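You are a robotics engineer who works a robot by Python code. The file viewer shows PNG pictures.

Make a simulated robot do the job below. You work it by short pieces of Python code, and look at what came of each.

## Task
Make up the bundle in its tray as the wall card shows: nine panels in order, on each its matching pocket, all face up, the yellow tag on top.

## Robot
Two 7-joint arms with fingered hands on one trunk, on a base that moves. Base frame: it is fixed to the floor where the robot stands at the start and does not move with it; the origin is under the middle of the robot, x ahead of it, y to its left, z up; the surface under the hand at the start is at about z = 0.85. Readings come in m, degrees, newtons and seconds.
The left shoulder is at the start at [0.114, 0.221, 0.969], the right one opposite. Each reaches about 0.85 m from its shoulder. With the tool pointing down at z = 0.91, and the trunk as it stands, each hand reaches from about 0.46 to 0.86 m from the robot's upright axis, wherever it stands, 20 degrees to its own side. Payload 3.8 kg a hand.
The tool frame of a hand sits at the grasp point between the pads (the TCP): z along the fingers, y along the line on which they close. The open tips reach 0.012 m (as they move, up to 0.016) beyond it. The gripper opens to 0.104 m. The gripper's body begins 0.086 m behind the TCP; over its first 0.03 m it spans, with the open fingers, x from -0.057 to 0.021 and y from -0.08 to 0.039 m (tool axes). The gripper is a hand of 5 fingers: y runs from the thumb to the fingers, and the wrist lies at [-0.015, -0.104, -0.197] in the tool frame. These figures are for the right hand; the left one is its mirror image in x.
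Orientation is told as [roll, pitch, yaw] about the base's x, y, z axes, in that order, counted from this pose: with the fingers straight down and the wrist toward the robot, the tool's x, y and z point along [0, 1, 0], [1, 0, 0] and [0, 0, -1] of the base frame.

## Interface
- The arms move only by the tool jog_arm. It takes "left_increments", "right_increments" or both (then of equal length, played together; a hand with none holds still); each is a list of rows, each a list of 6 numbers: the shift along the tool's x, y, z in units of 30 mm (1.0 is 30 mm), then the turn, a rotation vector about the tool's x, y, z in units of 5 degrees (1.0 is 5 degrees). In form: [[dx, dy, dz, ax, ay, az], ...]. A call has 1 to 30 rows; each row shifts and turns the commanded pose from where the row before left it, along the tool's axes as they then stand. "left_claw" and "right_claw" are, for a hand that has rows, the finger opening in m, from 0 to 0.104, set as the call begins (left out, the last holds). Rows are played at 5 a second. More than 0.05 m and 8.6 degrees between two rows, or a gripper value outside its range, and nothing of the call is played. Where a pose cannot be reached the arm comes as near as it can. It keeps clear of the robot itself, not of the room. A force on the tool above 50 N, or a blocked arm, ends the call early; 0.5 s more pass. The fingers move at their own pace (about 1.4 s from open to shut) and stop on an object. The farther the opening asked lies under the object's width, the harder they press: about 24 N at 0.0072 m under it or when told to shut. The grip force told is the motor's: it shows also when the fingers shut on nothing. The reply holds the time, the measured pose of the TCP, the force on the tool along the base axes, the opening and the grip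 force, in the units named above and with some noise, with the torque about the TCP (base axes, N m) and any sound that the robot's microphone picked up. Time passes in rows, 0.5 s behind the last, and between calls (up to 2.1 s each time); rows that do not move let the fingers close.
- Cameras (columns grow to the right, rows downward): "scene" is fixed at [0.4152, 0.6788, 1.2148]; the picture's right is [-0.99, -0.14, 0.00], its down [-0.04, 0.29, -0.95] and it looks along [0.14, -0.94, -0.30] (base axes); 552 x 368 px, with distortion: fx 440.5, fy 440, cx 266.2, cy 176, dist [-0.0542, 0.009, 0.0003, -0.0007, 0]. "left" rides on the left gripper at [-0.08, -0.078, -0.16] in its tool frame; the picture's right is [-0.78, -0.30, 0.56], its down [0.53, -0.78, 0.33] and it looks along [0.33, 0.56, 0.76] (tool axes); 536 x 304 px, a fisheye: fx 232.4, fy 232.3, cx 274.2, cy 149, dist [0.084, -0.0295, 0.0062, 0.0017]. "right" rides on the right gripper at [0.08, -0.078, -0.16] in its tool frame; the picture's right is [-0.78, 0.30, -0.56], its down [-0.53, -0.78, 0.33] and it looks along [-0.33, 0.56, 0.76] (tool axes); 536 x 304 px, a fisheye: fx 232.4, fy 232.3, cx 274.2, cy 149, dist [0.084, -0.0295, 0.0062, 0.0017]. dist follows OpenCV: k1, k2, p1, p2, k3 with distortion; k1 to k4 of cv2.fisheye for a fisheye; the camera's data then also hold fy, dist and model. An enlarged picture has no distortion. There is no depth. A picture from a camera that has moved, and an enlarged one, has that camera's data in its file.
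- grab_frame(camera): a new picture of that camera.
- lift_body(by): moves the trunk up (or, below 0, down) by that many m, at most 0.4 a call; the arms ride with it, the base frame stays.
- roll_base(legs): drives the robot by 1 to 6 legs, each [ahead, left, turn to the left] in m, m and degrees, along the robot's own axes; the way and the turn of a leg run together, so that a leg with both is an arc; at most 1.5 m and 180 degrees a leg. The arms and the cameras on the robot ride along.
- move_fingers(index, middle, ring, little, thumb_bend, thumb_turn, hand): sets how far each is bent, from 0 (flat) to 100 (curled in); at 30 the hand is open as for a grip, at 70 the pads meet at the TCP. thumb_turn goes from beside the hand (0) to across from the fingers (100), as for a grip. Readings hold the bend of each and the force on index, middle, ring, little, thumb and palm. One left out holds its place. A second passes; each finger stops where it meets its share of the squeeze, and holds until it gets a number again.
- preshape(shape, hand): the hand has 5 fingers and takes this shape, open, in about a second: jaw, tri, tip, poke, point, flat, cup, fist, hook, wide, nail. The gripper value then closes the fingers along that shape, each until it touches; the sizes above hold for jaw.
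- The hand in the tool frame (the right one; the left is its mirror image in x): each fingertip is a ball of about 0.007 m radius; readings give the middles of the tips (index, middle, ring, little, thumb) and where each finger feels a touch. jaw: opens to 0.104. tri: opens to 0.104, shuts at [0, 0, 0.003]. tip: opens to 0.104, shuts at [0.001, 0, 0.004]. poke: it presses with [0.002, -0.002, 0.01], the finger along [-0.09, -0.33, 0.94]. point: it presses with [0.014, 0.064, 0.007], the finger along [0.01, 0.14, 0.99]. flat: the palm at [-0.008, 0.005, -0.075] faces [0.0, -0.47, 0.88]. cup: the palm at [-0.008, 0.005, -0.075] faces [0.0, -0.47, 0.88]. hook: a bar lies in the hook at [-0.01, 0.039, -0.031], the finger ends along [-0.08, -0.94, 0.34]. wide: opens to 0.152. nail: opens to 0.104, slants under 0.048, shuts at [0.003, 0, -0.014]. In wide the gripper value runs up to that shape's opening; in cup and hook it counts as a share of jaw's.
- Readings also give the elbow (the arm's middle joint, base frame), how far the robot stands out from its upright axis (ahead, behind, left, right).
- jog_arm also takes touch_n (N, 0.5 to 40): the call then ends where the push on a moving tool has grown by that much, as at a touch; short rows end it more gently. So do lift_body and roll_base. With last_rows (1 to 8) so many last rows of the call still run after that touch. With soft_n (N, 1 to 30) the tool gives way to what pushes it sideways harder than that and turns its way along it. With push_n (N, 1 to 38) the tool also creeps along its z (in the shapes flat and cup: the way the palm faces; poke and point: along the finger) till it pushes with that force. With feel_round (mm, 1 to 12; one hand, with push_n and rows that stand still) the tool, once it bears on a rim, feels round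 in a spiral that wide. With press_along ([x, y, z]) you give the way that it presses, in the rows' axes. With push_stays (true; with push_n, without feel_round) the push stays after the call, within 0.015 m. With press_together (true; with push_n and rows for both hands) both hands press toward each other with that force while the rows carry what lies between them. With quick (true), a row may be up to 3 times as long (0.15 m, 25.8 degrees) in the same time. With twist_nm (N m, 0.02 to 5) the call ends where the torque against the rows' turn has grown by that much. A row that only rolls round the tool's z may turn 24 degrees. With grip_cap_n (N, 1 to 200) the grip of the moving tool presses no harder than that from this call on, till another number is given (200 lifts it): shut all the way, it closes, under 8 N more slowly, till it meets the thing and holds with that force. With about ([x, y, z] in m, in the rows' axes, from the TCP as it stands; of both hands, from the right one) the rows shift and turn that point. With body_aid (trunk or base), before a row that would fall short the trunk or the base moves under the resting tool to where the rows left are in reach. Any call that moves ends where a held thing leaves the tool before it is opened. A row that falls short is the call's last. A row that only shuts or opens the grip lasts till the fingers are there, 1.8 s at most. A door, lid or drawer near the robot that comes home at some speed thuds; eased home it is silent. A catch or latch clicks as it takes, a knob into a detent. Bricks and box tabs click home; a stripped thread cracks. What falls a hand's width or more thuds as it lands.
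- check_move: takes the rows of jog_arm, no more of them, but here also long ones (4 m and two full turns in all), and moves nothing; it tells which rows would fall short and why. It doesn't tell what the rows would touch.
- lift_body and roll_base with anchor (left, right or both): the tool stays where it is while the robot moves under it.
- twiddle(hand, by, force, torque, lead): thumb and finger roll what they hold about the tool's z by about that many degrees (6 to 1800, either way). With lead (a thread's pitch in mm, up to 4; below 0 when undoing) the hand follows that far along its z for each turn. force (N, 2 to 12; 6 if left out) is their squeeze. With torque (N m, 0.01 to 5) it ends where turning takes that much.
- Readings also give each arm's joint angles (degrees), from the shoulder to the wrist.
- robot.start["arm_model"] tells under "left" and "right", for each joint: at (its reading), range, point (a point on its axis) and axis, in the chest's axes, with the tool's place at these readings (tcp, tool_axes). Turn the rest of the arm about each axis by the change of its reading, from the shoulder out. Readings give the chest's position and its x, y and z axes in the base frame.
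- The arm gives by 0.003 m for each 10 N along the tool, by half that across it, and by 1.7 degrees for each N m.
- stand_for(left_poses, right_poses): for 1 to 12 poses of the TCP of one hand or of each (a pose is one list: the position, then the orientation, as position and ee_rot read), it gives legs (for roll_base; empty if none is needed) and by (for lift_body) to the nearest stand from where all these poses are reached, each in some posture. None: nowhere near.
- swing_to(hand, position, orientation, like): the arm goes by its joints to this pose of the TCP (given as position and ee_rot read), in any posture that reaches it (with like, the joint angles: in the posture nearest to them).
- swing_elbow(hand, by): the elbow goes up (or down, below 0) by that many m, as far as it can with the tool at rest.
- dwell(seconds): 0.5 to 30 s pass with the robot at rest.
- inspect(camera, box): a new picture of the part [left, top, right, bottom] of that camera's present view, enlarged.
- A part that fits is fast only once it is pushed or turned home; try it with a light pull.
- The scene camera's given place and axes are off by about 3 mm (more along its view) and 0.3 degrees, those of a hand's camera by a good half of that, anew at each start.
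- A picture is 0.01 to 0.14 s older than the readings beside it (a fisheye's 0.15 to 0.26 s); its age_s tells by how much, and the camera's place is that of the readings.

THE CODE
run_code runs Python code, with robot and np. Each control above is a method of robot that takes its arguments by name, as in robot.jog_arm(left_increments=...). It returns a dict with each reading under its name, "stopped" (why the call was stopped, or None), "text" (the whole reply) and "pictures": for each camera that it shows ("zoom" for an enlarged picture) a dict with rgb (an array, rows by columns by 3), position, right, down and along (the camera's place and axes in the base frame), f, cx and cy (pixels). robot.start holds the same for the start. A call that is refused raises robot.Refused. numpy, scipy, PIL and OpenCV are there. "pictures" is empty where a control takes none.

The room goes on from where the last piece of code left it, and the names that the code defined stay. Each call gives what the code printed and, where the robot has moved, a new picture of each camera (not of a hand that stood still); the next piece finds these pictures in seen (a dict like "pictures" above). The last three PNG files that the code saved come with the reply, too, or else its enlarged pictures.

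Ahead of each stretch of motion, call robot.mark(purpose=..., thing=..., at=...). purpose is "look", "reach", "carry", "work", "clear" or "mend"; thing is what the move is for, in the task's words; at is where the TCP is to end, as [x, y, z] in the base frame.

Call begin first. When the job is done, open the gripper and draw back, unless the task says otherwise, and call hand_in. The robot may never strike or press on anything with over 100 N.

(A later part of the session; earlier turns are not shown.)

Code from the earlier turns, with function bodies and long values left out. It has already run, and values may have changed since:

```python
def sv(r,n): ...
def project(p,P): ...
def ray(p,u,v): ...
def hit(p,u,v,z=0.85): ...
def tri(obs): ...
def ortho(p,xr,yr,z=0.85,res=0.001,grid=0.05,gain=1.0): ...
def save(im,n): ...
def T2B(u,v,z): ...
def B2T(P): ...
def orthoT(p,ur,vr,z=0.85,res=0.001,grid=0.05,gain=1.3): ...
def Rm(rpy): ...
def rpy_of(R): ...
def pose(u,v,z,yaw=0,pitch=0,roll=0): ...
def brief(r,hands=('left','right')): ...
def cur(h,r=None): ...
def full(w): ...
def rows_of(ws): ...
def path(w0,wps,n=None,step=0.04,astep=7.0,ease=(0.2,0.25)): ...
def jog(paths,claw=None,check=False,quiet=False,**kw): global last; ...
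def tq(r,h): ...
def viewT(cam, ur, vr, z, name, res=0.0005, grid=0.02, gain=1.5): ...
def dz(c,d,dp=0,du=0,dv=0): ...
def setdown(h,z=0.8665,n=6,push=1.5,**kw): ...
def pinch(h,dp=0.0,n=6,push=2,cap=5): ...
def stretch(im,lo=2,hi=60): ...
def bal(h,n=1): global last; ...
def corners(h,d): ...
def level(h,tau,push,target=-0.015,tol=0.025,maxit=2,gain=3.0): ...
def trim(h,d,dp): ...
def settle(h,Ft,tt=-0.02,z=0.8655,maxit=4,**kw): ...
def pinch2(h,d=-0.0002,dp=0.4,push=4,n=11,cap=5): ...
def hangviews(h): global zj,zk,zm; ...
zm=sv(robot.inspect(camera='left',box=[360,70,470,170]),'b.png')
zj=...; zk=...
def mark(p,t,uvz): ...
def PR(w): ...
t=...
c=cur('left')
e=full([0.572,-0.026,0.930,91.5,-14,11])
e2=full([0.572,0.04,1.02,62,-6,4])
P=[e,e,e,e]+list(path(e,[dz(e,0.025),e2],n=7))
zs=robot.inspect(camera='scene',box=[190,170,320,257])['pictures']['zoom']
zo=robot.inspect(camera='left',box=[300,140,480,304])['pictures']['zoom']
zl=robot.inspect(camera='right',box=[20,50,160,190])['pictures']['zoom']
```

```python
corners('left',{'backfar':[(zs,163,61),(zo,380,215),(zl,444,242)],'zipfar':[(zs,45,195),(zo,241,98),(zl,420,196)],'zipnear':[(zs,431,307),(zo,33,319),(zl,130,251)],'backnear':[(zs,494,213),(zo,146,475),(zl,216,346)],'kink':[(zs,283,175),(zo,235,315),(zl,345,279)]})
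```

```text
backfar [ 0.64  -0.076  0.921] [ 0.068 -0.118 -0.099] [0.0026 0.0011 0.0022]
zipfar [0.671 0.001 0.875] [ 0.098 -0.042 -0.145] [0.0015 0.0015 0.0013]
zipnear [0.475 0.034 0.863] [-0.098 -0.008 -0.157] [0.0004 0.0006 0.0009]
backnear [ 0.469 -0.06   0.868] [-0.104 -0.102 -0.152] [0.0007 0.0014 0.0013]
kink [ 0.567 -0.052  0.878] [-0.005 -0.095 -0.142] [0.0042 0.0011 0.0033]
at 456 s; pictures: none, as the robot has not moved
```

```python
cl=cur('left'); cr=cur('right')
el=full([0.571,0.22,1.30,-20,0,0])
er=full([0.608,-0.612,0.882,-1,0.1,0])
mark('reach','green panel',[0.608,-0.612,0.864])
Pl=path(cl,[el],n=18)
Pr=path(cr,[full([0.60,-0.57,0.99,4,0,0]),er],n=18)
t=jog({'left':list(Pl),'right':list(Pr)},check=True); print(t[:100])
r=jog({'left':list(Pl)+[el],'right':list(Pr)+[er]},claw={'right':0.05})
viewT('right',(0.50,0.72),(-0.76,-0.47),0.853,'a.png',res=0.0005,grid=0.02,gain=2.2)
sv(robot.inspect(camera='scene',box=[255,130,335,180]),'b.png')
```

```text
every row is in reach
left fingertips at the last pose, as now bent (base frame): [[0.624, 0.098, 1.
rows 19 real 20s
t 460.4 stopped None
left uvz [0.5719 0.2188 1.299 ] rpy [0.0, -0.1, -19.9] F [-1.1, 0.2, -0.7] w 0.0474 g 0.1 ff [0.0, 0.0, 0.0, 0.0, 0.0, 0.0] elb [0.22 0.33 1.31] q [147.3, 68.8, -106.4, 86.0, 107.7, -86.8, -0.4]
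right uvz [ 0.6065 -0.6104  0.881 ] rpy [0.0, 0.0, -0.9] F [0.8, -0.2, -0.6] w 0.0491 g 0.0 ff [0.1, 0.0, 0.0, 0.1, 0.1, 0.1] elb [ 0.19 -0.66  1.19] q [84.7, 83.5, -99.9, 94.9, 73.2, -34.9, 22.0]
  >> left joints allow a turn about the tool's z of: [70.0, -120.0]
  >> right joints allow a turn about the tool's z of: [170.0, -100.0]
at 460 s; pictures: scene, right, left, a.png, b.png
```

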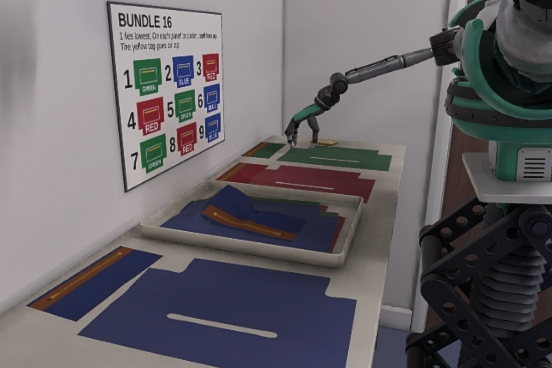

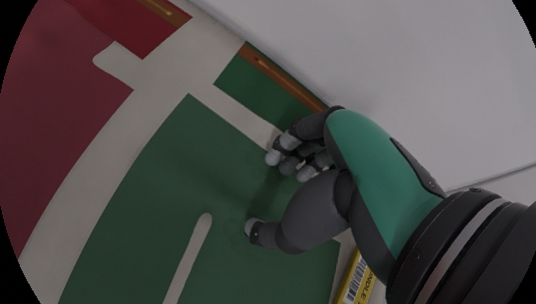

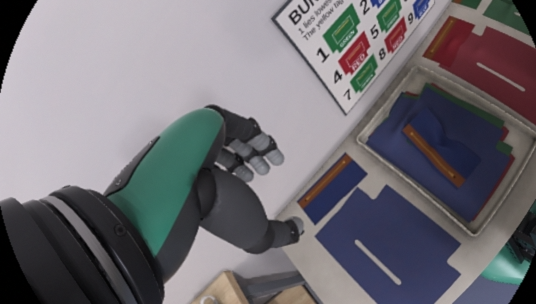

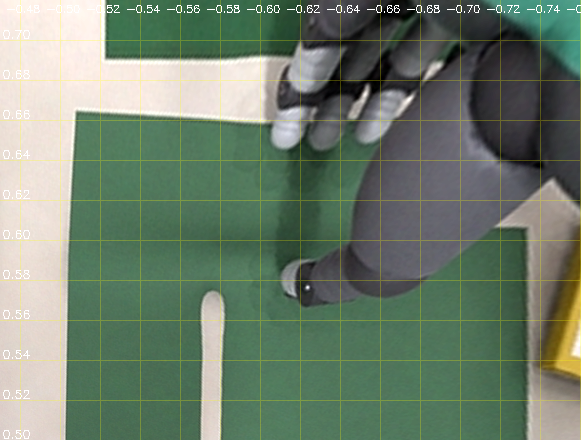

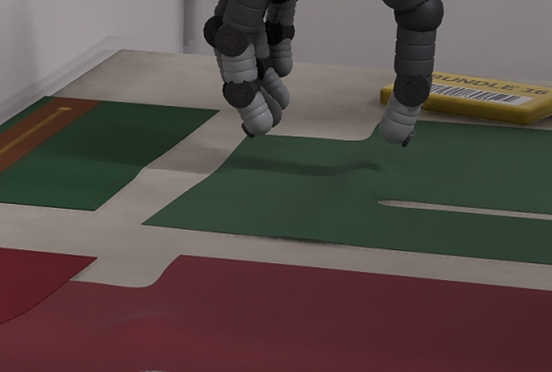

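```python
c=cur('right')
e=full([0.605,-0.612,0.864,-1.5,0.0,0])
P=path(c,[e],n=4)
r=jog({'right':list(P)+[e]*5},push_n=2.5)
tq(r,'right'); print(cur('right')); t,F=bal('right')
if t<-0.05: t,F=trim('right',0,-0.4)
elif t>0.04: t,F=trim('right',0,0.3)
```

```text
rows 9 real 12s
t 462.4 stopped None
right uvz [ 0.6049 -0.6108  0.8619] rpy [0.0, 0.1, -1.4] F [-0.4, 1.0, 2.9] w 0.05 g 0.1 ff [0.1, 0.1, 0.0, 0.1, 0.0, 0.0] elb [ 0.2  -0.66  1.19] q [82.5, 82.4, -100.6, 93.6, 71.4, -32.2, 24.1]
  >> left_mean force: [0.04, -0.22, -0.01]
  >> right_mean force: [-0.19, 0.04, 3.35]
  >> right joints allow a turn about the tool's z of: [160.0, 0.0]
  tau(uvz) [-0.018 -0.013  0.   ] F(uvz) [-0.56  0.92  2.9 ] tips [[32.0, 4.0], [32.8, 4.1], [-32.3, 3.0]]
[ 0.60488288 -0.61075539  0.8619     -1.4         0.1         0.        ]
tau_v [np.float64(-0.013), np.float64(-0.035)] Fz [2.9, 2.92] pitch -0.1
at 463 s; pictures: scene, right
```

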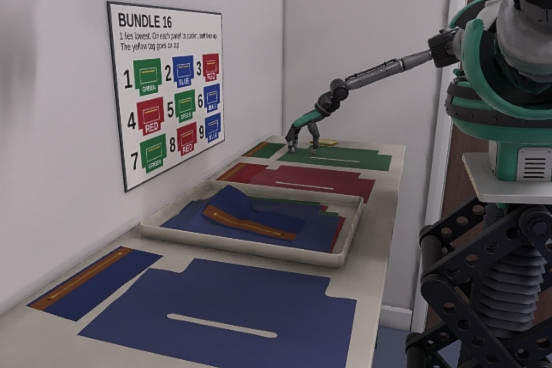

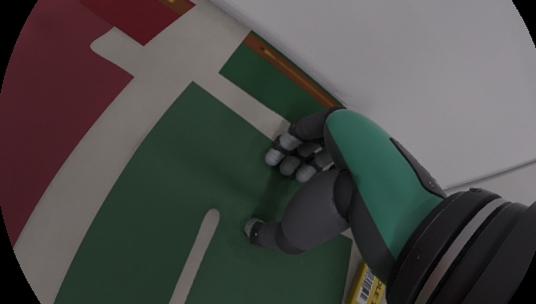

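```python
c=cur('right')
r=jog({'right':[c]*10},claw={'right':0.0},grip_cap_n=5,push_n=2.0)
tq(r,'right'); print(cur('right'))
viewT('right',(0.50,0.72),(-0.76,-0.47),0.853,'a.png',res=0.0005,grid=0.02,gain=2.2)
sv(robot.inspect(camera='scene',box=[270,135,330,172]),'b.png')
```

```text
rows 9 real 16s
t 465.2 stopped None
right uvz [ 0.6063 -0.6109  0.8651] rpy [0.0, -0.2, -1.4] F [1.3, 0.6, 3.9] w 0.0 g 4.5 ff [0.0, 0.0, 0.1, 0.1, 0.1, 0.1] elb [ 0.2  -0.66  1.19] q [82.6, 82.6, -100.3, 93.7, 71.5, -32.4, 24.0]
  >> left_mean force: [0.17, 0.06, 0.03]
  >> right_mean force: [-0.13, 0.04, 2.92]
  >> right joints allow a turn about the tool's z of: [160.0, 0.0]
  tau(uvz) [-0.023 -0.045 -0.01 ] F(uvz) [1.18 0.81 3.9 ] tips [[6.7, 5.7], [3.7, 5.1], [-12.7, 4.3]]
[ 0.60633054 -0.61091126  0.8651     -1.4        -0.2         0.        ]
at 466 s; pictures: scene, right, a.png, b.png
```

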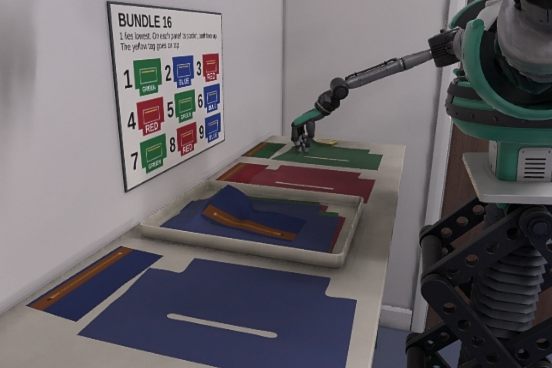

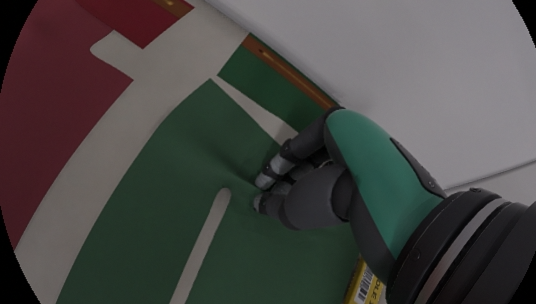

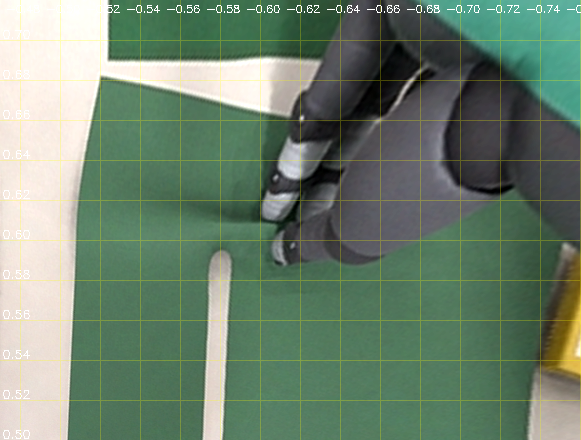

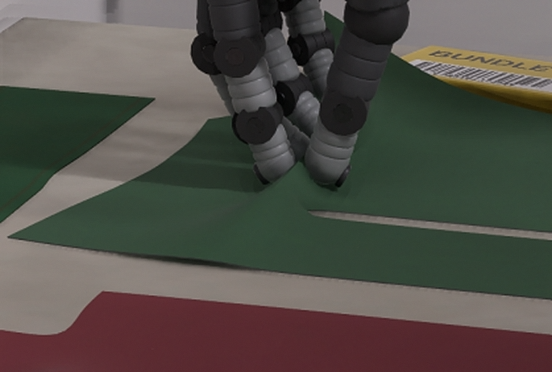

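```python
c=cur('right'); c0=dz(c,-0.0008)
mark('carry','green panel',[0.635,-0.038,0.955])
e=full([0.578,-0.611,0.95,0,2,0])
P=path(c0,[full([0.602,-0.611,0.895,-1,0.4,0]),e],n=6)
r=jog({'right':list(P)})
sv(robot.inspect(camera='scene',box=[255,100,405,190]),'b.png')
```

```text
rows 6 real 12s
t 467.4 stopped None
right uvz [ 0.5773 -0.6118  0.9482] rpy [0.4, 2.1, -0.5] F [-0.4, -0.6, -0.7] w 0.0 g 5.2 ff [0.1, 0.0, 0.0, 0.1, 0.0, 0.0] elb [ 0.16 -0.67  1.2 ] q [87.8, 91.3, -92.5, 103.0, 78.7, -46.9, 17.0]
  >> right joints allow a turn about the tool's z of: [170.0, -160.0]
at 467 s; pictures: scene, right, b.png
```

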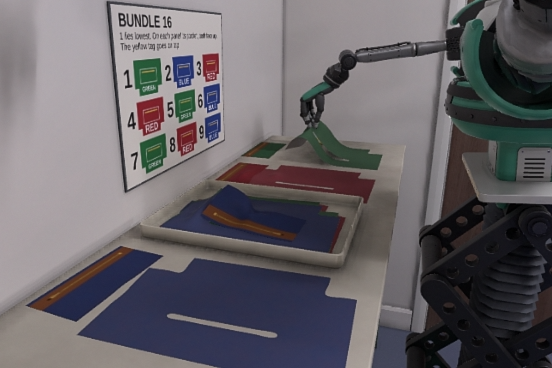

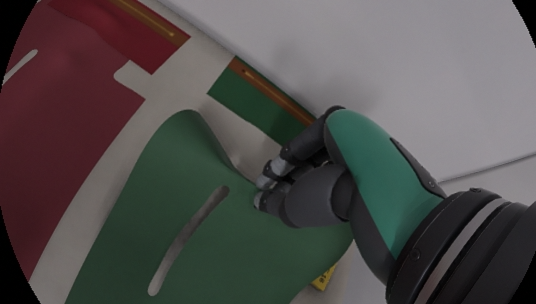

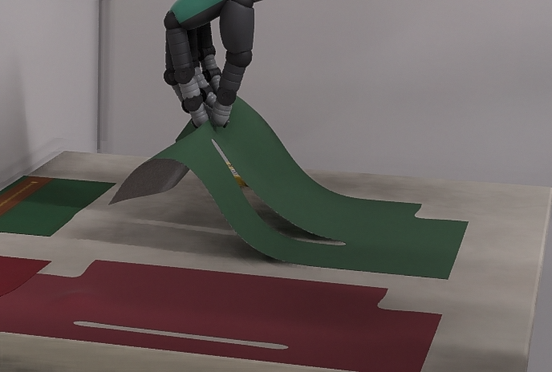

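```python
c=cur('right')
e=full([0.372,-0.022,1.172,1,15,0])
P=path(c,[full([0.51,-0.611,1.055,0,6,0]),full([0.43,-0.60,1.16,0,10,0]),full([0.39,-0.50,1.18,0,12,0]),full([0.378,-0.25,1.18,1,14,0]),e],n=29)
t=jog({'right':list(P)},check=True); print(t[:100])
if t.startswith('every row'):
    r=jog({'right':list(P)+[e]})
    hangviews('right')
```

```text
every row is in reach
right fingertips at the last pose, as now bent (base frame): [[0.366, -0.08, 1
rows 30 real 49s
t 473.5 stopped None
right uvz [ 0.3708 -0.0228  1.1723] rpy [0.0, 14.9, 1.3] F [-0.7, 0.2, 0.0] w 0.0 g 4.6 ff [0.0, 0.0, 0.1, 0.0, 0.0, 0.1] elb [ 0.37 -0.36  1.37] q [129.0, 3.9, -81.4, 104.7, 103.9, -95.6, 101.4]
  >> right joints allow a turn about the tool's z of: [70.0, -190.0]
at 474 s; pictures: scene, right, a.png, c.png, b.png
```

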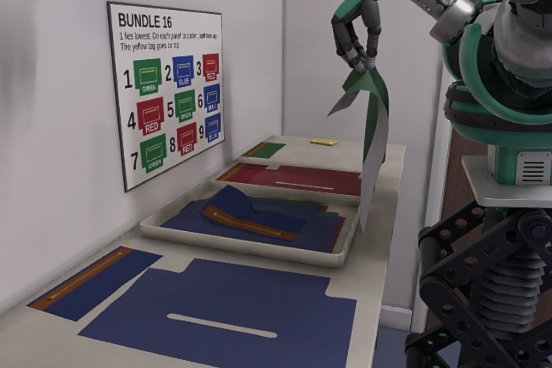

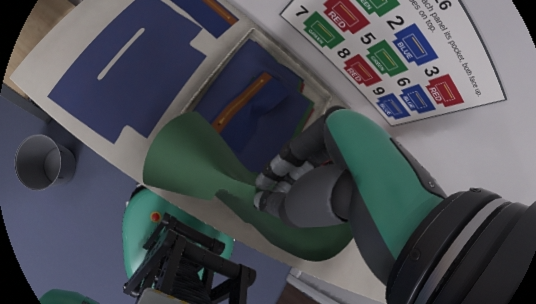

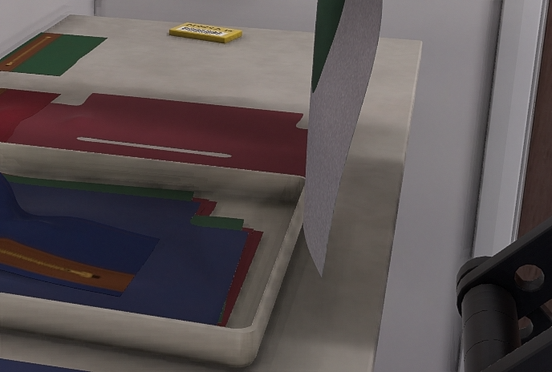

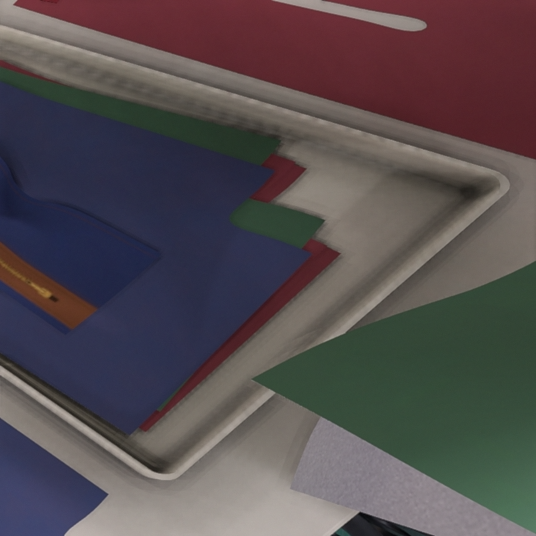

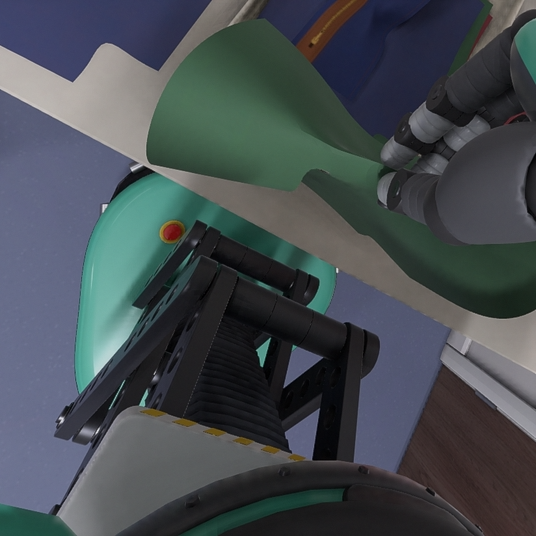

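```python
corners('right',{'BL':[(zk,322,278),(zm,291,489)],'BR':[(zk,305,215),(zj,366,237)]})
print([np.round(B2T(hit(zj,366,237,z_)),3) for z_ in (0.89,0.90,0.91)],[np.round(B2T(hit(zj,408,276,z_)),3) for z_ in (0.94,0.95)])
```

```text
BL [0.34  0.054 0.904] [-0.031  0.076 -0.268] [0.0011 0.0011]
BR [ 0.357 -0.153  0.865] [-0.014 -0.131 -0.307] [0.0126 0.0126]
[array([ 0.344, -0.144,  0.89 ]), array([ 0.344, -0.139,  0.9  ]), array([ 0.343, -0.135,  0.91 ])] [array([ 0.33 , -0.182,  0.94 ]), array([ 0.33 , -0.176,  0.95 ])]
at 474 s; pictures: none, as the robot has not moved
```

```python
c=cur('right')
W=[full([0.372,-0.018,1.134,1,16,0]),full([0.42,-0.019,1.118,1,13,0]),full([0.472,-0.022,1.082,0,8,0]),full([0.525,-0.026,1.04,0,1,0]),full([0.555,-0.028,1.022,0,-4,0])]
P=path(c,W,n=16)
r=jog({'right':list(P)+[W[-1]]})
sv(robot.inspect(camera='scene',box=[170,80,400,280]),'b.png')
viewT('left',(0.32,0.78),(-0.22,0.12),0.872,'c.png',res=0.0007,grid=0.04,gain=1.8)
viewT('right',(0.32,0.62),(-0.22,0.12),0.875,'a.png',res=0.0007,grid=0.04,gain=1.8)
```

```text
rows 17 real 46s
t 478.1 stopped None
right uvz [ 0.5518 -0.0271  1.0178] rpy [0.0, -3.8, 0.2] F [-0.3, 0.8, -0.1] w 0.0 g 5.5 ff [0.0, 0.1, 0.1, 0.0, 0.0, 0.1] elb [ 0.41 -0.36  1.31] q [118.7, 2.3, -108.0, 99.6, 69.3, -75.3, 102.7]
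  >> right joints allow a turn about the tool's z of: [80.0, -170.0]
at 478 s; pictures: scene, right, b.png, c.png, a.png
```

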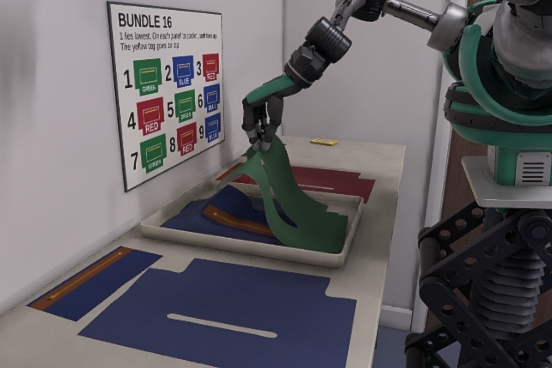

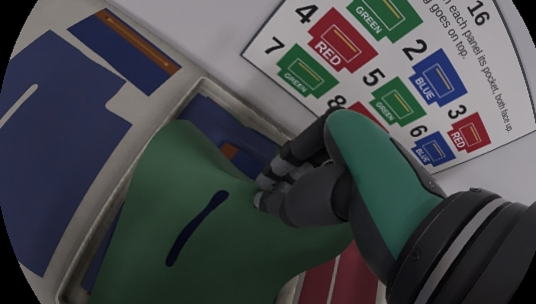

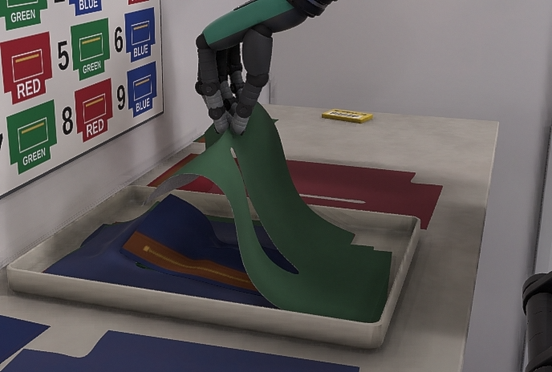

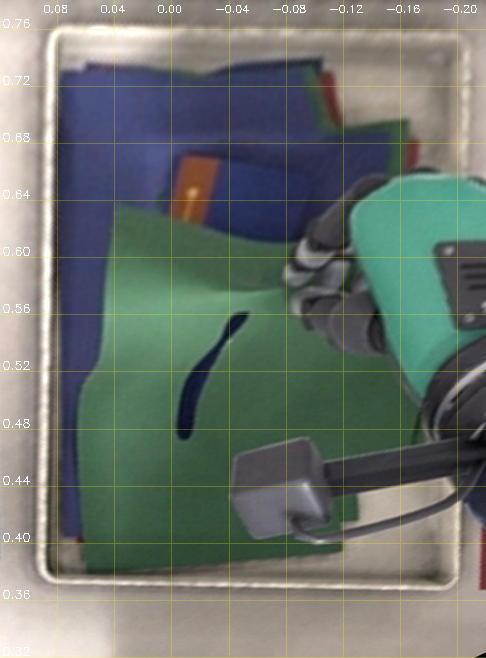

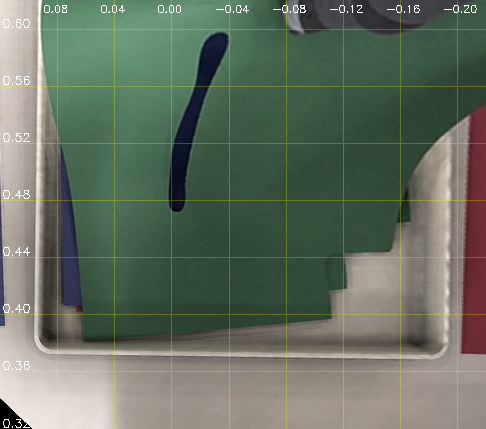

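```python
c=cur('right')
W=[full([0.572,-0.033,1.008,0,-17,-2]),full([0.598,-0.040,0.978,0,-31,-6])]
P=path(c,W,n=8)
r=jog({'right':list(P)+[W[-1]]})
sv(robot.inspect(camera='scene',box=[130,110,370,280]),'b.png')
viewT('left',(0.34,0.78),(-0.22,0.12),0.872,'c.png',res=0.0007,grid=0.04,gain=1.8)
```

```text
rows 9 real 41s
t 480.4 stopped None
right uvz [ 0.5985 -0.0417  0.9823] rpy [-6.1, -31.1, 0.1] F [-0.1, -0.5, 0.2] w 0.0 g 5.2 ff [0.0, 0.0, 0.1, 0.0, 0.0, 0.1] elb [ 0.42 -0.33  1.25] q [107.0, -3.7, -116.8, 99.3, 34.0, -90.6, 115.9]
  >> right joints allow a turn about the tool's z of: [80.0, -90.0]
at 481 s; pictures: scene, right, b.png, c.png
```

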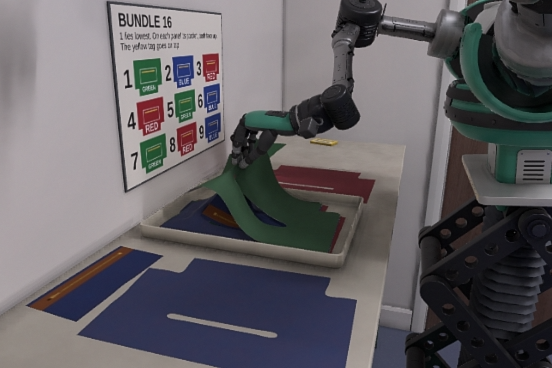

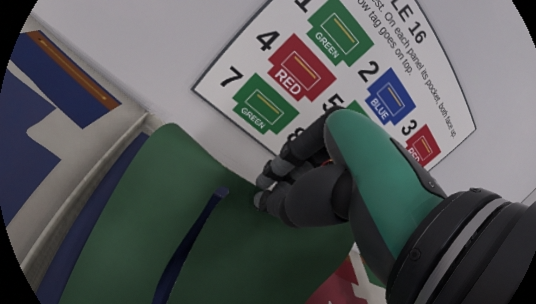

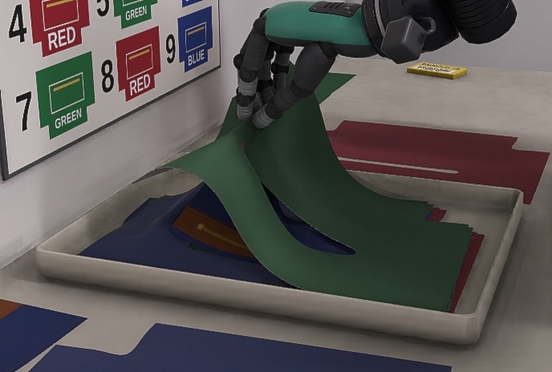

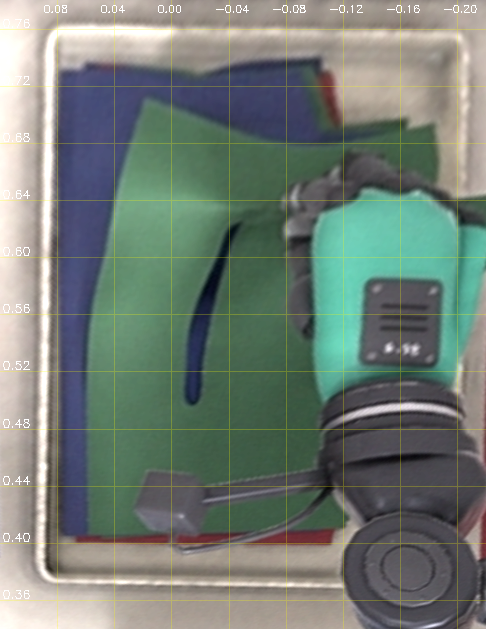

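```python
c=cur('right')
e=full([0.616,-0.037,0.946,0,-31,-8])
r=jog({'right':list(path(c,[e],n=4))+[e]},quiet=True)
mark('clear','green panel',[0.62,-0.16,1.02])
e2=full([0.62,-0.16,1.02,0,-15,-4])
r=jog({'right':[e,e,e,e]+list(path(e,[dz(e,0.04,0,-0.003),e2],n=7))},claw={'right':0.045},grip_cap_n=200)
sv(robot.inspect(camera='scene',box=[130,150,370,280]),'b.png')
viewT('left',(0.36,0.78),(-0.22,0.12),0.878,'c.png',res=0.0007,grid=0.04,gain=1.8)
viewT('right',(0.36,0.78),(-0.22,0.12),0.878,'a.png',res=0.0007,grid=0.04,gain=1.8)
```

```text
rows 11 real 41s
t 485.5 stopped None
right uvz [ 0.6181 -0.1597  1.018 ] rpy [-4.2, -15.0, -0.1] F [0.3, -0.2, -0.6] w 0.0445 g 0.0 ff [0.0, 0.0, 0.0, 0.0, 0.0, 0.0] elb [ 0.41 -0.48  1.21] q [97.7, 27.9, -95.9, 112.4, 38.2, -86.0, 88.4]
  >> right joints allow a turn about the tool's z of: [100.0, -230.0]
at 485 s; pictures: scene, right, b.png, c.png, a.png
```

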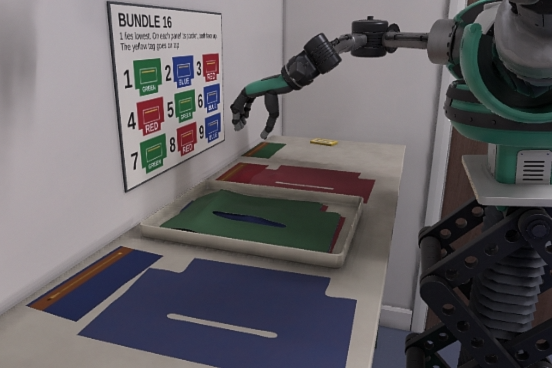

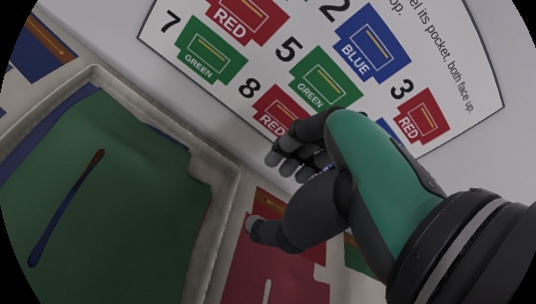

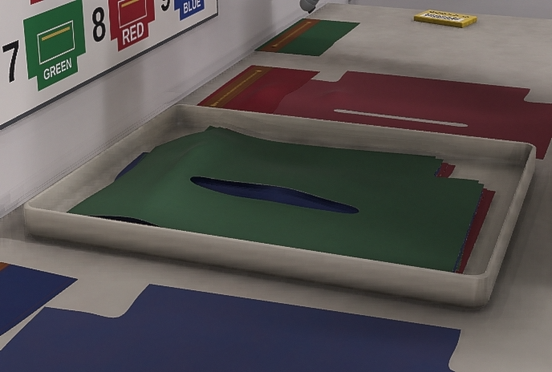

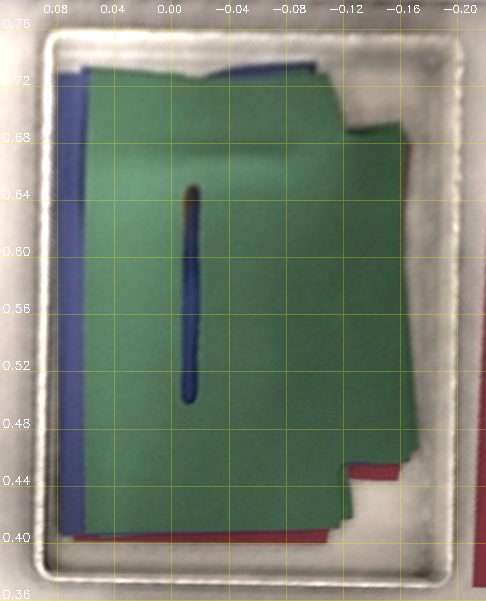

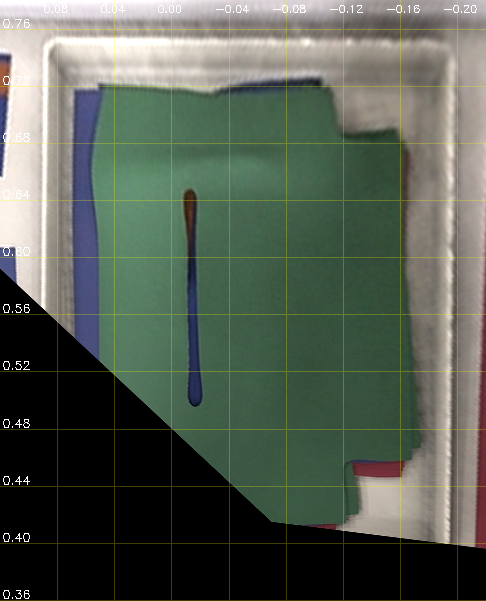

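```python
c=cur('right')
e=full([0.727,-0.620,0.880,-1,-0.1,0])
mark('reach','green pocket',[0.728,-0.620,0.863])
P=path(c,[full([0.66,-0.38,0.995,-1,-6,-1]),full([0.714,-0.59,0.925,-1,0,0]),e])
r=jog({'right':list(P)+[e]},claw={'right':0.039})
viewT('right',(0.64,0.80),(-0.76,-0.47),0.853,'a.png',res=0.0005,grid=0.02,gain=2.2)
c=cur('right')
e=full([0.729,-0.620,0.864,-1,-0.25,0])
r=jog({'right':list(path(c,[e],n=3))+[e]*6},push_n=2.8)
tq(r,'right'); print(cur('right')); t,F=bal('right')
if t<-0.05: t,F=trim('right',0,-0.4)
elif t>0.035: t,F=trim('right',0,0.3)
viewT('right',(0.64,0.80),(-0.76,-0.47),0.853,'b.png',res=0.0005,grid=0.02,gain=2.2)
```

```text
rows 17 real 21s
t 489.1 stopped None
right uvz [ 0.7282 -0.6211  0.8767] rpy [0.2, 0.0, -1.0] F [0.3, 0.6, 0.4] w 0.0398 g 0.1 ff [0.0, 0.0, 0.1, 0.1, 0.0, 0.0] elb [ 0.31 -0.61  1.16] q [82.0, 59.1, -93.1, 59.5, 90.1, -37.4, 2.5]
  >> right joints allow a turn about the tool's z of: [90.0, -30.0]
rows 9 real 14s
t 491.2 stopped None
right uvz [ 0.7277 -0.6194  0.8632] rpy [0.1, 0.0, -1.0] F [1.1, 0.9, 2.8] w 0.0388 g 0.1 ff [0.1, 0.0, 0.0, 0.0, 0.1, 0.1] elb [ 0.31 -0.6   1.16] q [80.2, 57.9, -92.7, 57.9, 90.5, -36.0, 1.8]
  >> left_mean force: [0.01, 0.12, 0.07]
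  >> right_mean force: [0.11, 0.05, 3.32]
  >> right joints allow a turn about the tool's z of: [90.0, -30.0]
  tau(uvz) [ 0.006  0.082 -0.02 ] F(uvz) [0.93 1.07 2.8 ] tips [[27.0, 3.5], [26.7, 3.9], [-27.5, 2.9]]
[ 0.72774183 -0.61936933  0.8632     -1.          0.          0.1       ]
tau_v [np.float64(0.082), np.float64(0.074)] Fz [2.8, 2.39] pitch 0.0
tau_v [np.float64(0.053), np.float64(0.09)] Fz [2.9, 2.62] pitch -0.1
at 493 s; pictures: scene, right, a.png, b.png
```

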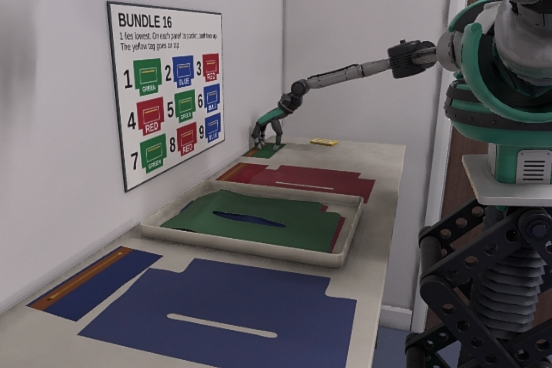

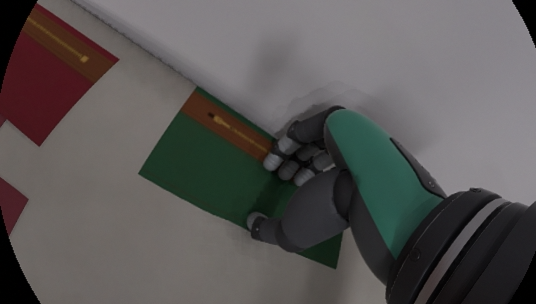

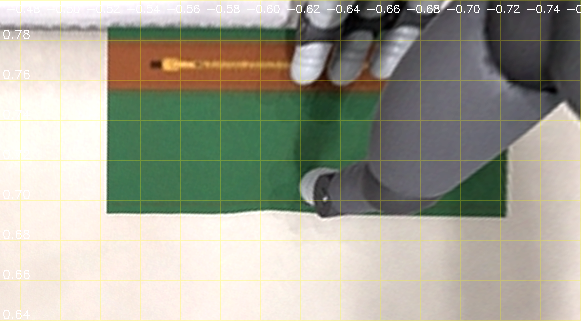

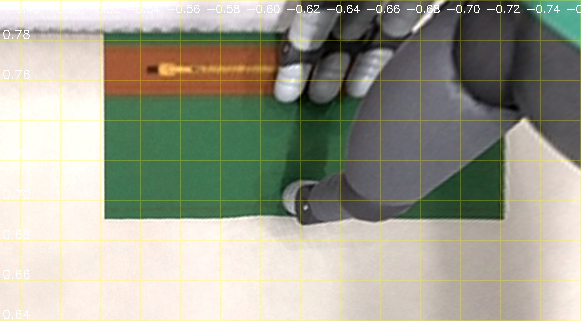

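```python
t,F=trim('right',-0.0001,0.35)
if t>0.035: t,F=trim('right',-0.0001,0.25)
if -0.06<t<0.035 and 2.3<F<5:
    c=cur('right')
    r=jog({'right':[c]*9},claw={'right':0.0},grip_cap_n=5,push_n=3.0)
    tq(r,'right'); print(cur('right'))
    viewT('right',(0.64,0.80),(-0.76,-0.47),0.853,'a.png',res=0.0005,grid=0.02,gain=2.2)
    sv(robot.inspect(camera='scene',box=[232,130,302,175]),'b.png')
```

```text
tau_v [np.float64(-0.074), np.float64(-0.09)] Fz [2.7, 2.57] pitch 0.3
at 494 s; pictures: scene
```

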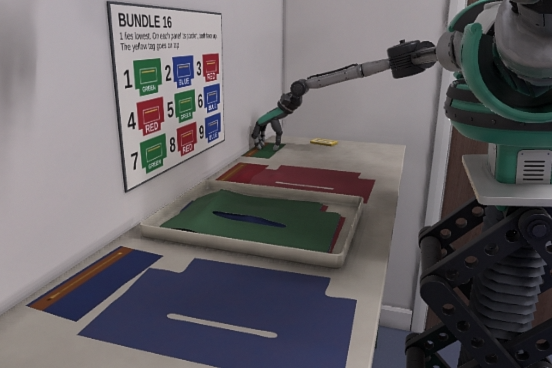

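```python
t,F=trim('right',-0.0004,-0.22)
if -0.065<t<0.04 and 2.3<F<5.5:
    c=cur('right')
    r=jog({'right':[c]*9},claw={'right':0.0},grip_cap_n=5,push_n=3.0)
    tq(r,'right'); print(cur('right'))
    viewT('right',(0.64,0.80),(-0.76,-0.47),0.853,'a.png',res=0.0005,grid=0.02,gain=2.2)
    sv(robot.inspect(camera='scene',box=[232,130,302,175]),'b.png')
```

```text
tau_v [np.float64(0.02), np.float64(-0.021)] Fz [3.7, 3.74] pitch 0.1
rows 8 real 17s
t 497.0 stopped None
right uvz [ 0.7277 -0.6204  0.8632] rpy [-0.1, 0.2, -1.0] F [-0.7, 0.0, 3.0] w 0.0002 g 5.0 ff [0.0, 0.0, 0.1, 0.0, 0.0, 0.0] elb [ 0.31 -0.61  1.16] q [80.3, 57.8, -92.7, 57.7, 90.2, -36.4, 1.9]
  >> left_mean force: [0.05, -0.08, 0.17]
  >> right_mean force: [-0.57, 0.21, 3.48]
  >> right joints allow a turn about the tool's z of: [90.0, -30.0]
  tau(uvz) [-0.013  0.018  0.   ] F(uvz) [-0.69 -0.12  3.  ] tips [[4.1, 5.3], [2.3, 5.5], [-9.0, 4.4]]
[ 0.72771495 -0.62038878  0.8632     -1.          0.2        -0.1       ]
at 497 s; pictures: scene, right, a.png, b.png
```

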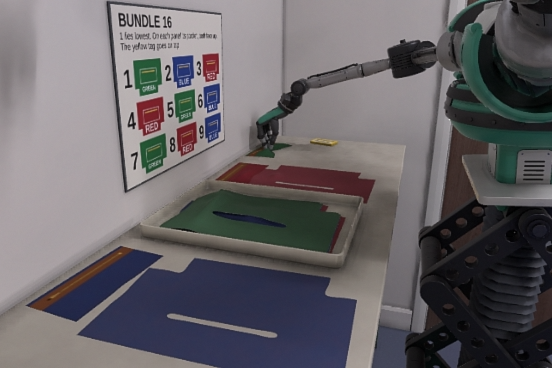

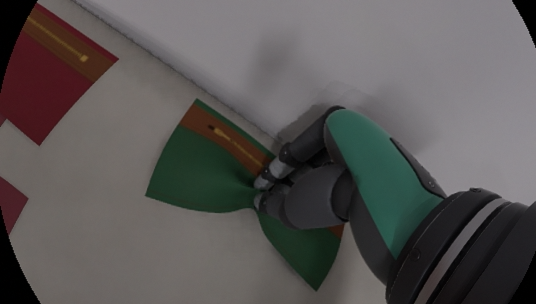

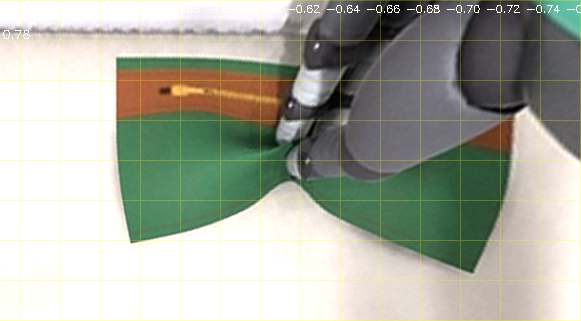

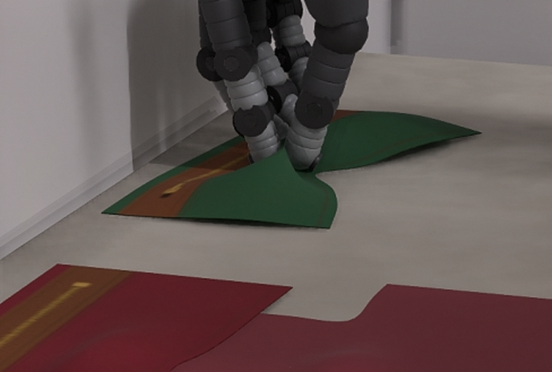

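```python
c=cur('right'); c0=dz(c,-0.0008)
mark('carry','green pocket',[0.567,-0.042,0.936])
e=full([0.566,-0.030,0.968,95,-13,0])
P=path(c0,[dz(c,0.025,0,-0.003),full([0.71,-0.60,0.94,5,0,0]),full([0.665,-0.47,0.985,26,0,0]),full([0.60,-0.20,1.0,70,-4,0]),e],n=25)
t=jog({'right':list(P)},check=True); print(t[:100])
r=jog({'right':list(P)+[P[-1]]})
zs=robot.inspect(camera='scene',box=[190,150,320,237])['pictures']['zoom']; save(zs['rgb'],'a.png')
zl=robot.inspect(camera='left',box=[380,60,520,200])['pictures']['zoom']; save(np.clip(zl['rgb']*1.7,0,255).astype(np.uint8),'b.png')
viewT('left',(0.36,0.78),(-0.22,0.12),0.91,'c.png',res=0.0007,grid=0.04,gain=1.8)
```

```text
every row is in reach
right fingertips at the last pose, as now bent (base frame): [[0.548, -0.12, 0
rows 26 real 43s
t 502.6 stopped None
right uvz [ 0.5657 -0.0291  0.9676] rpy [-0.1, -13.0, 94.7] F [-0.9, 0.3, -0.3] w 0.0002 g 5.1 ff [0.0, 0.0, 0.0, 0.1, 0.0, 0.0] elb [ 0.41 -0.45  1.14] q [81.1, 20.8, -82.4, 82.9, 109.5, -50.9, -44.9]
  >> right joints allow a turn about the tool's z of: [210.0, -80.0]
at 503 s; pictures: scene, right, a.png, b.png, c.png
```

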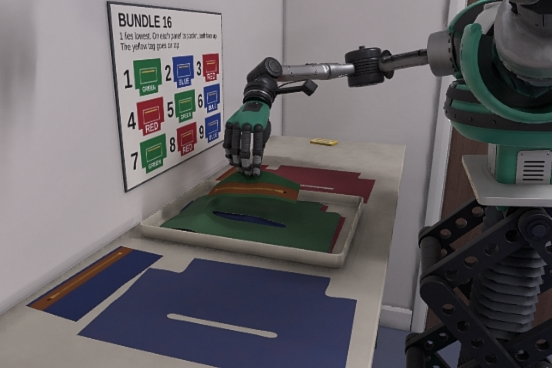

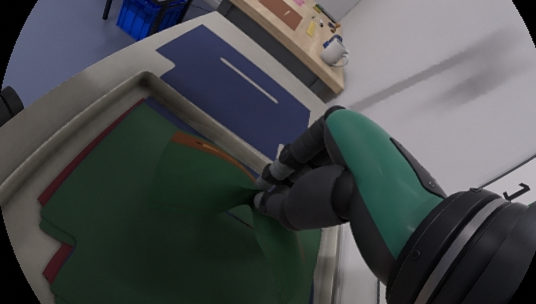

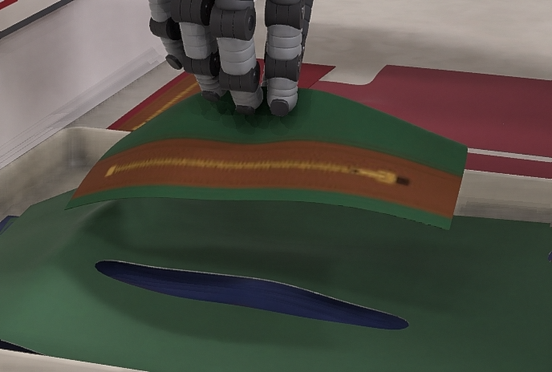

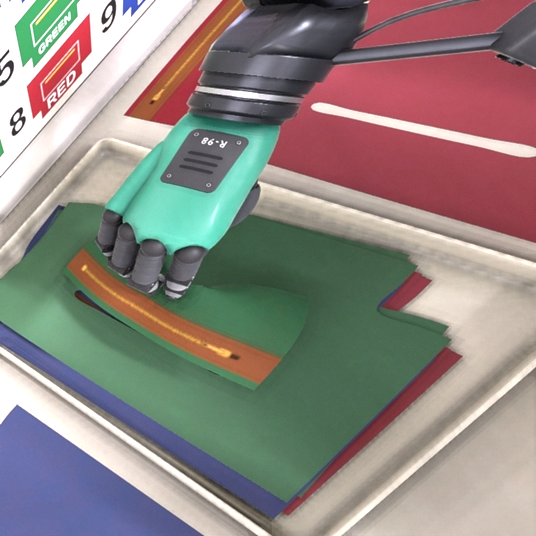

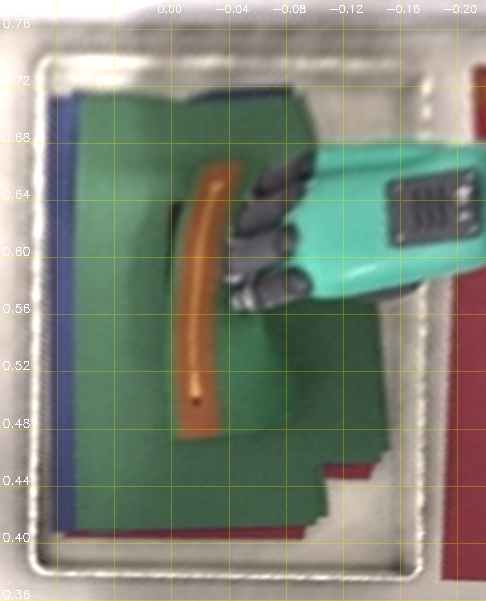

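```python
c=cur('right')
e=full([0.567,-0.044,0.939,102,-16,0])
P=path(c,[full([0.567,-0.034,0.956,100,-15,0]),e],n=5)
t=jog({'right':list(P)},check=True); print(t[:100])
r=jog({'right':list(P)+[e]},quiet=True)
mark('clear','green pocket',[0.58,-0.15,1.0])
e2=full([0.58,-0.15,1.005,75,-8,0])
P=[e,e,e,e]+list(path(e,[dz(e,0.025),e2],n=6))
r=jog({'right':P},claw={'right':0.045},grip_cap_n=200)
sv(robot.inspect(camera='scene',box=[130,150,370,280]),'b.png')
viewT('left',(0.36,0.78),(-0.22,0.12),0.884,'c.png',res=0.0007,grid=0.04,gain=1.8)
viewT('left',(0.34,0.80),(-0.52,-0.18),0.853,'a.png',res=0.0007,grid=0.04,gain=1.8)
```

```text
every row is in reach
right fingertips at the last pose, as now bent (base frame): [[0.546, -0.136, 
rows 10 real 36s
t 507.4 stopped None
right uvz [ 0.5811 -0.1519  1.0052] rpy [0.0, -8.2, 75.1] F [0.3, -0.2, 0.5] w 0.044 g 0.0 ff [0.0, 0.1, 0.0, 0.0, 0.1, 0.1] elb [ 0.37 -0.55  1.17] q [87.5, 42.3, -84.1, 101.6, 99.7, -48.9, -21.4]
  >> right joints allow a turn about the tool's z of: [180.0, -150.0]
at 507 s; pictures: scene, right, b.png, c.png, a.png
```

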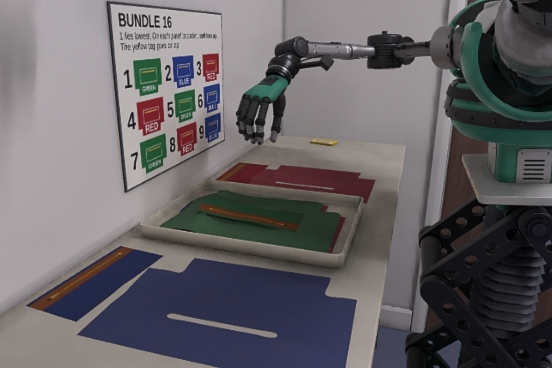

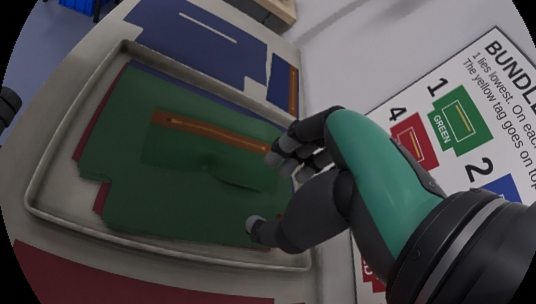

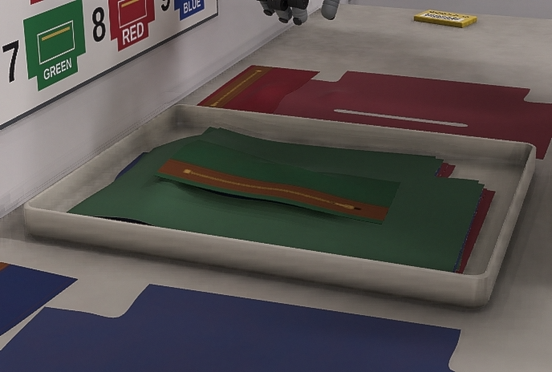

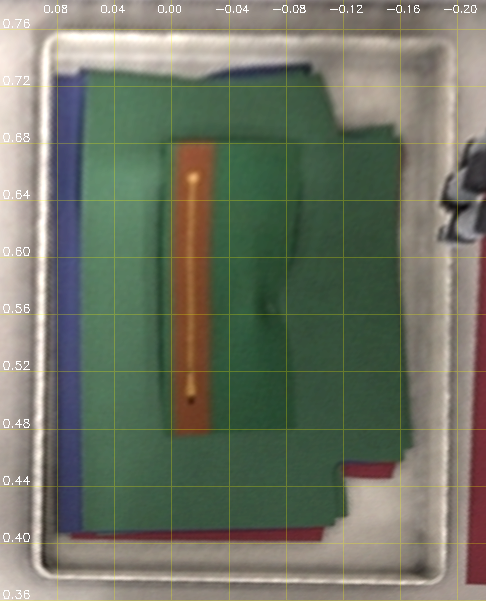

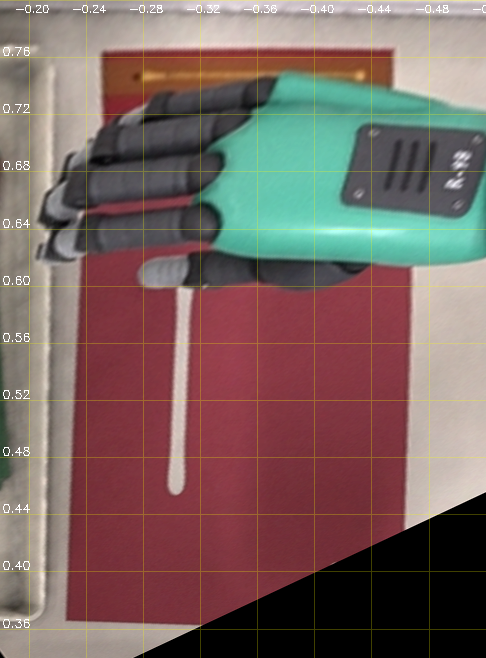

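```python
c=cur('right')
e=full([0.622,-0.348,0.882,-2,0.0,0])
mark('reach','red panel',[0.622,-0.348,0.863])
P=path(c,[full([0.60,-0.28,0.975,35,-3,0]),e],astep=7)
r=jog({'right':list(P)+[e]},claw={'right':0.052})
viewT('right',(0.52,0.78),(-0.50,-0.21),0.853,'a.png',res=0.0005,grid=0.02,gain=2.0)
sv(robot.inspect(camera='scene',box=[210,145,320,210]),'b.png')
viewT('left',(0.52,0.78),(-0.50,-0.21),0.853,'c.png',res=0.0005,grid=0.02,gain=2.0)
```

```text
rows 15 real 18s
t 510.5 stopped None
right uvz [ 0.6231 -0.3459  0.8839] rpy [-0.1, 0.2, -2.0] F [-0.2, 0.4, 0.0] w 0.0502 g 0.1 ff [0.0, 0.1, 0.0, 0.0, 0.0, 0.0] elb [ 0.31 -0.6   1.15] q [82.5, 57.6, -95.3, 110.9, 42.4, -60.8, 70.3]
  >> right joints allow a turn about the tool's z of: [130.0, -200.0]
at 511 s; pictures: scene, right, a.png, b.png, c.png
```

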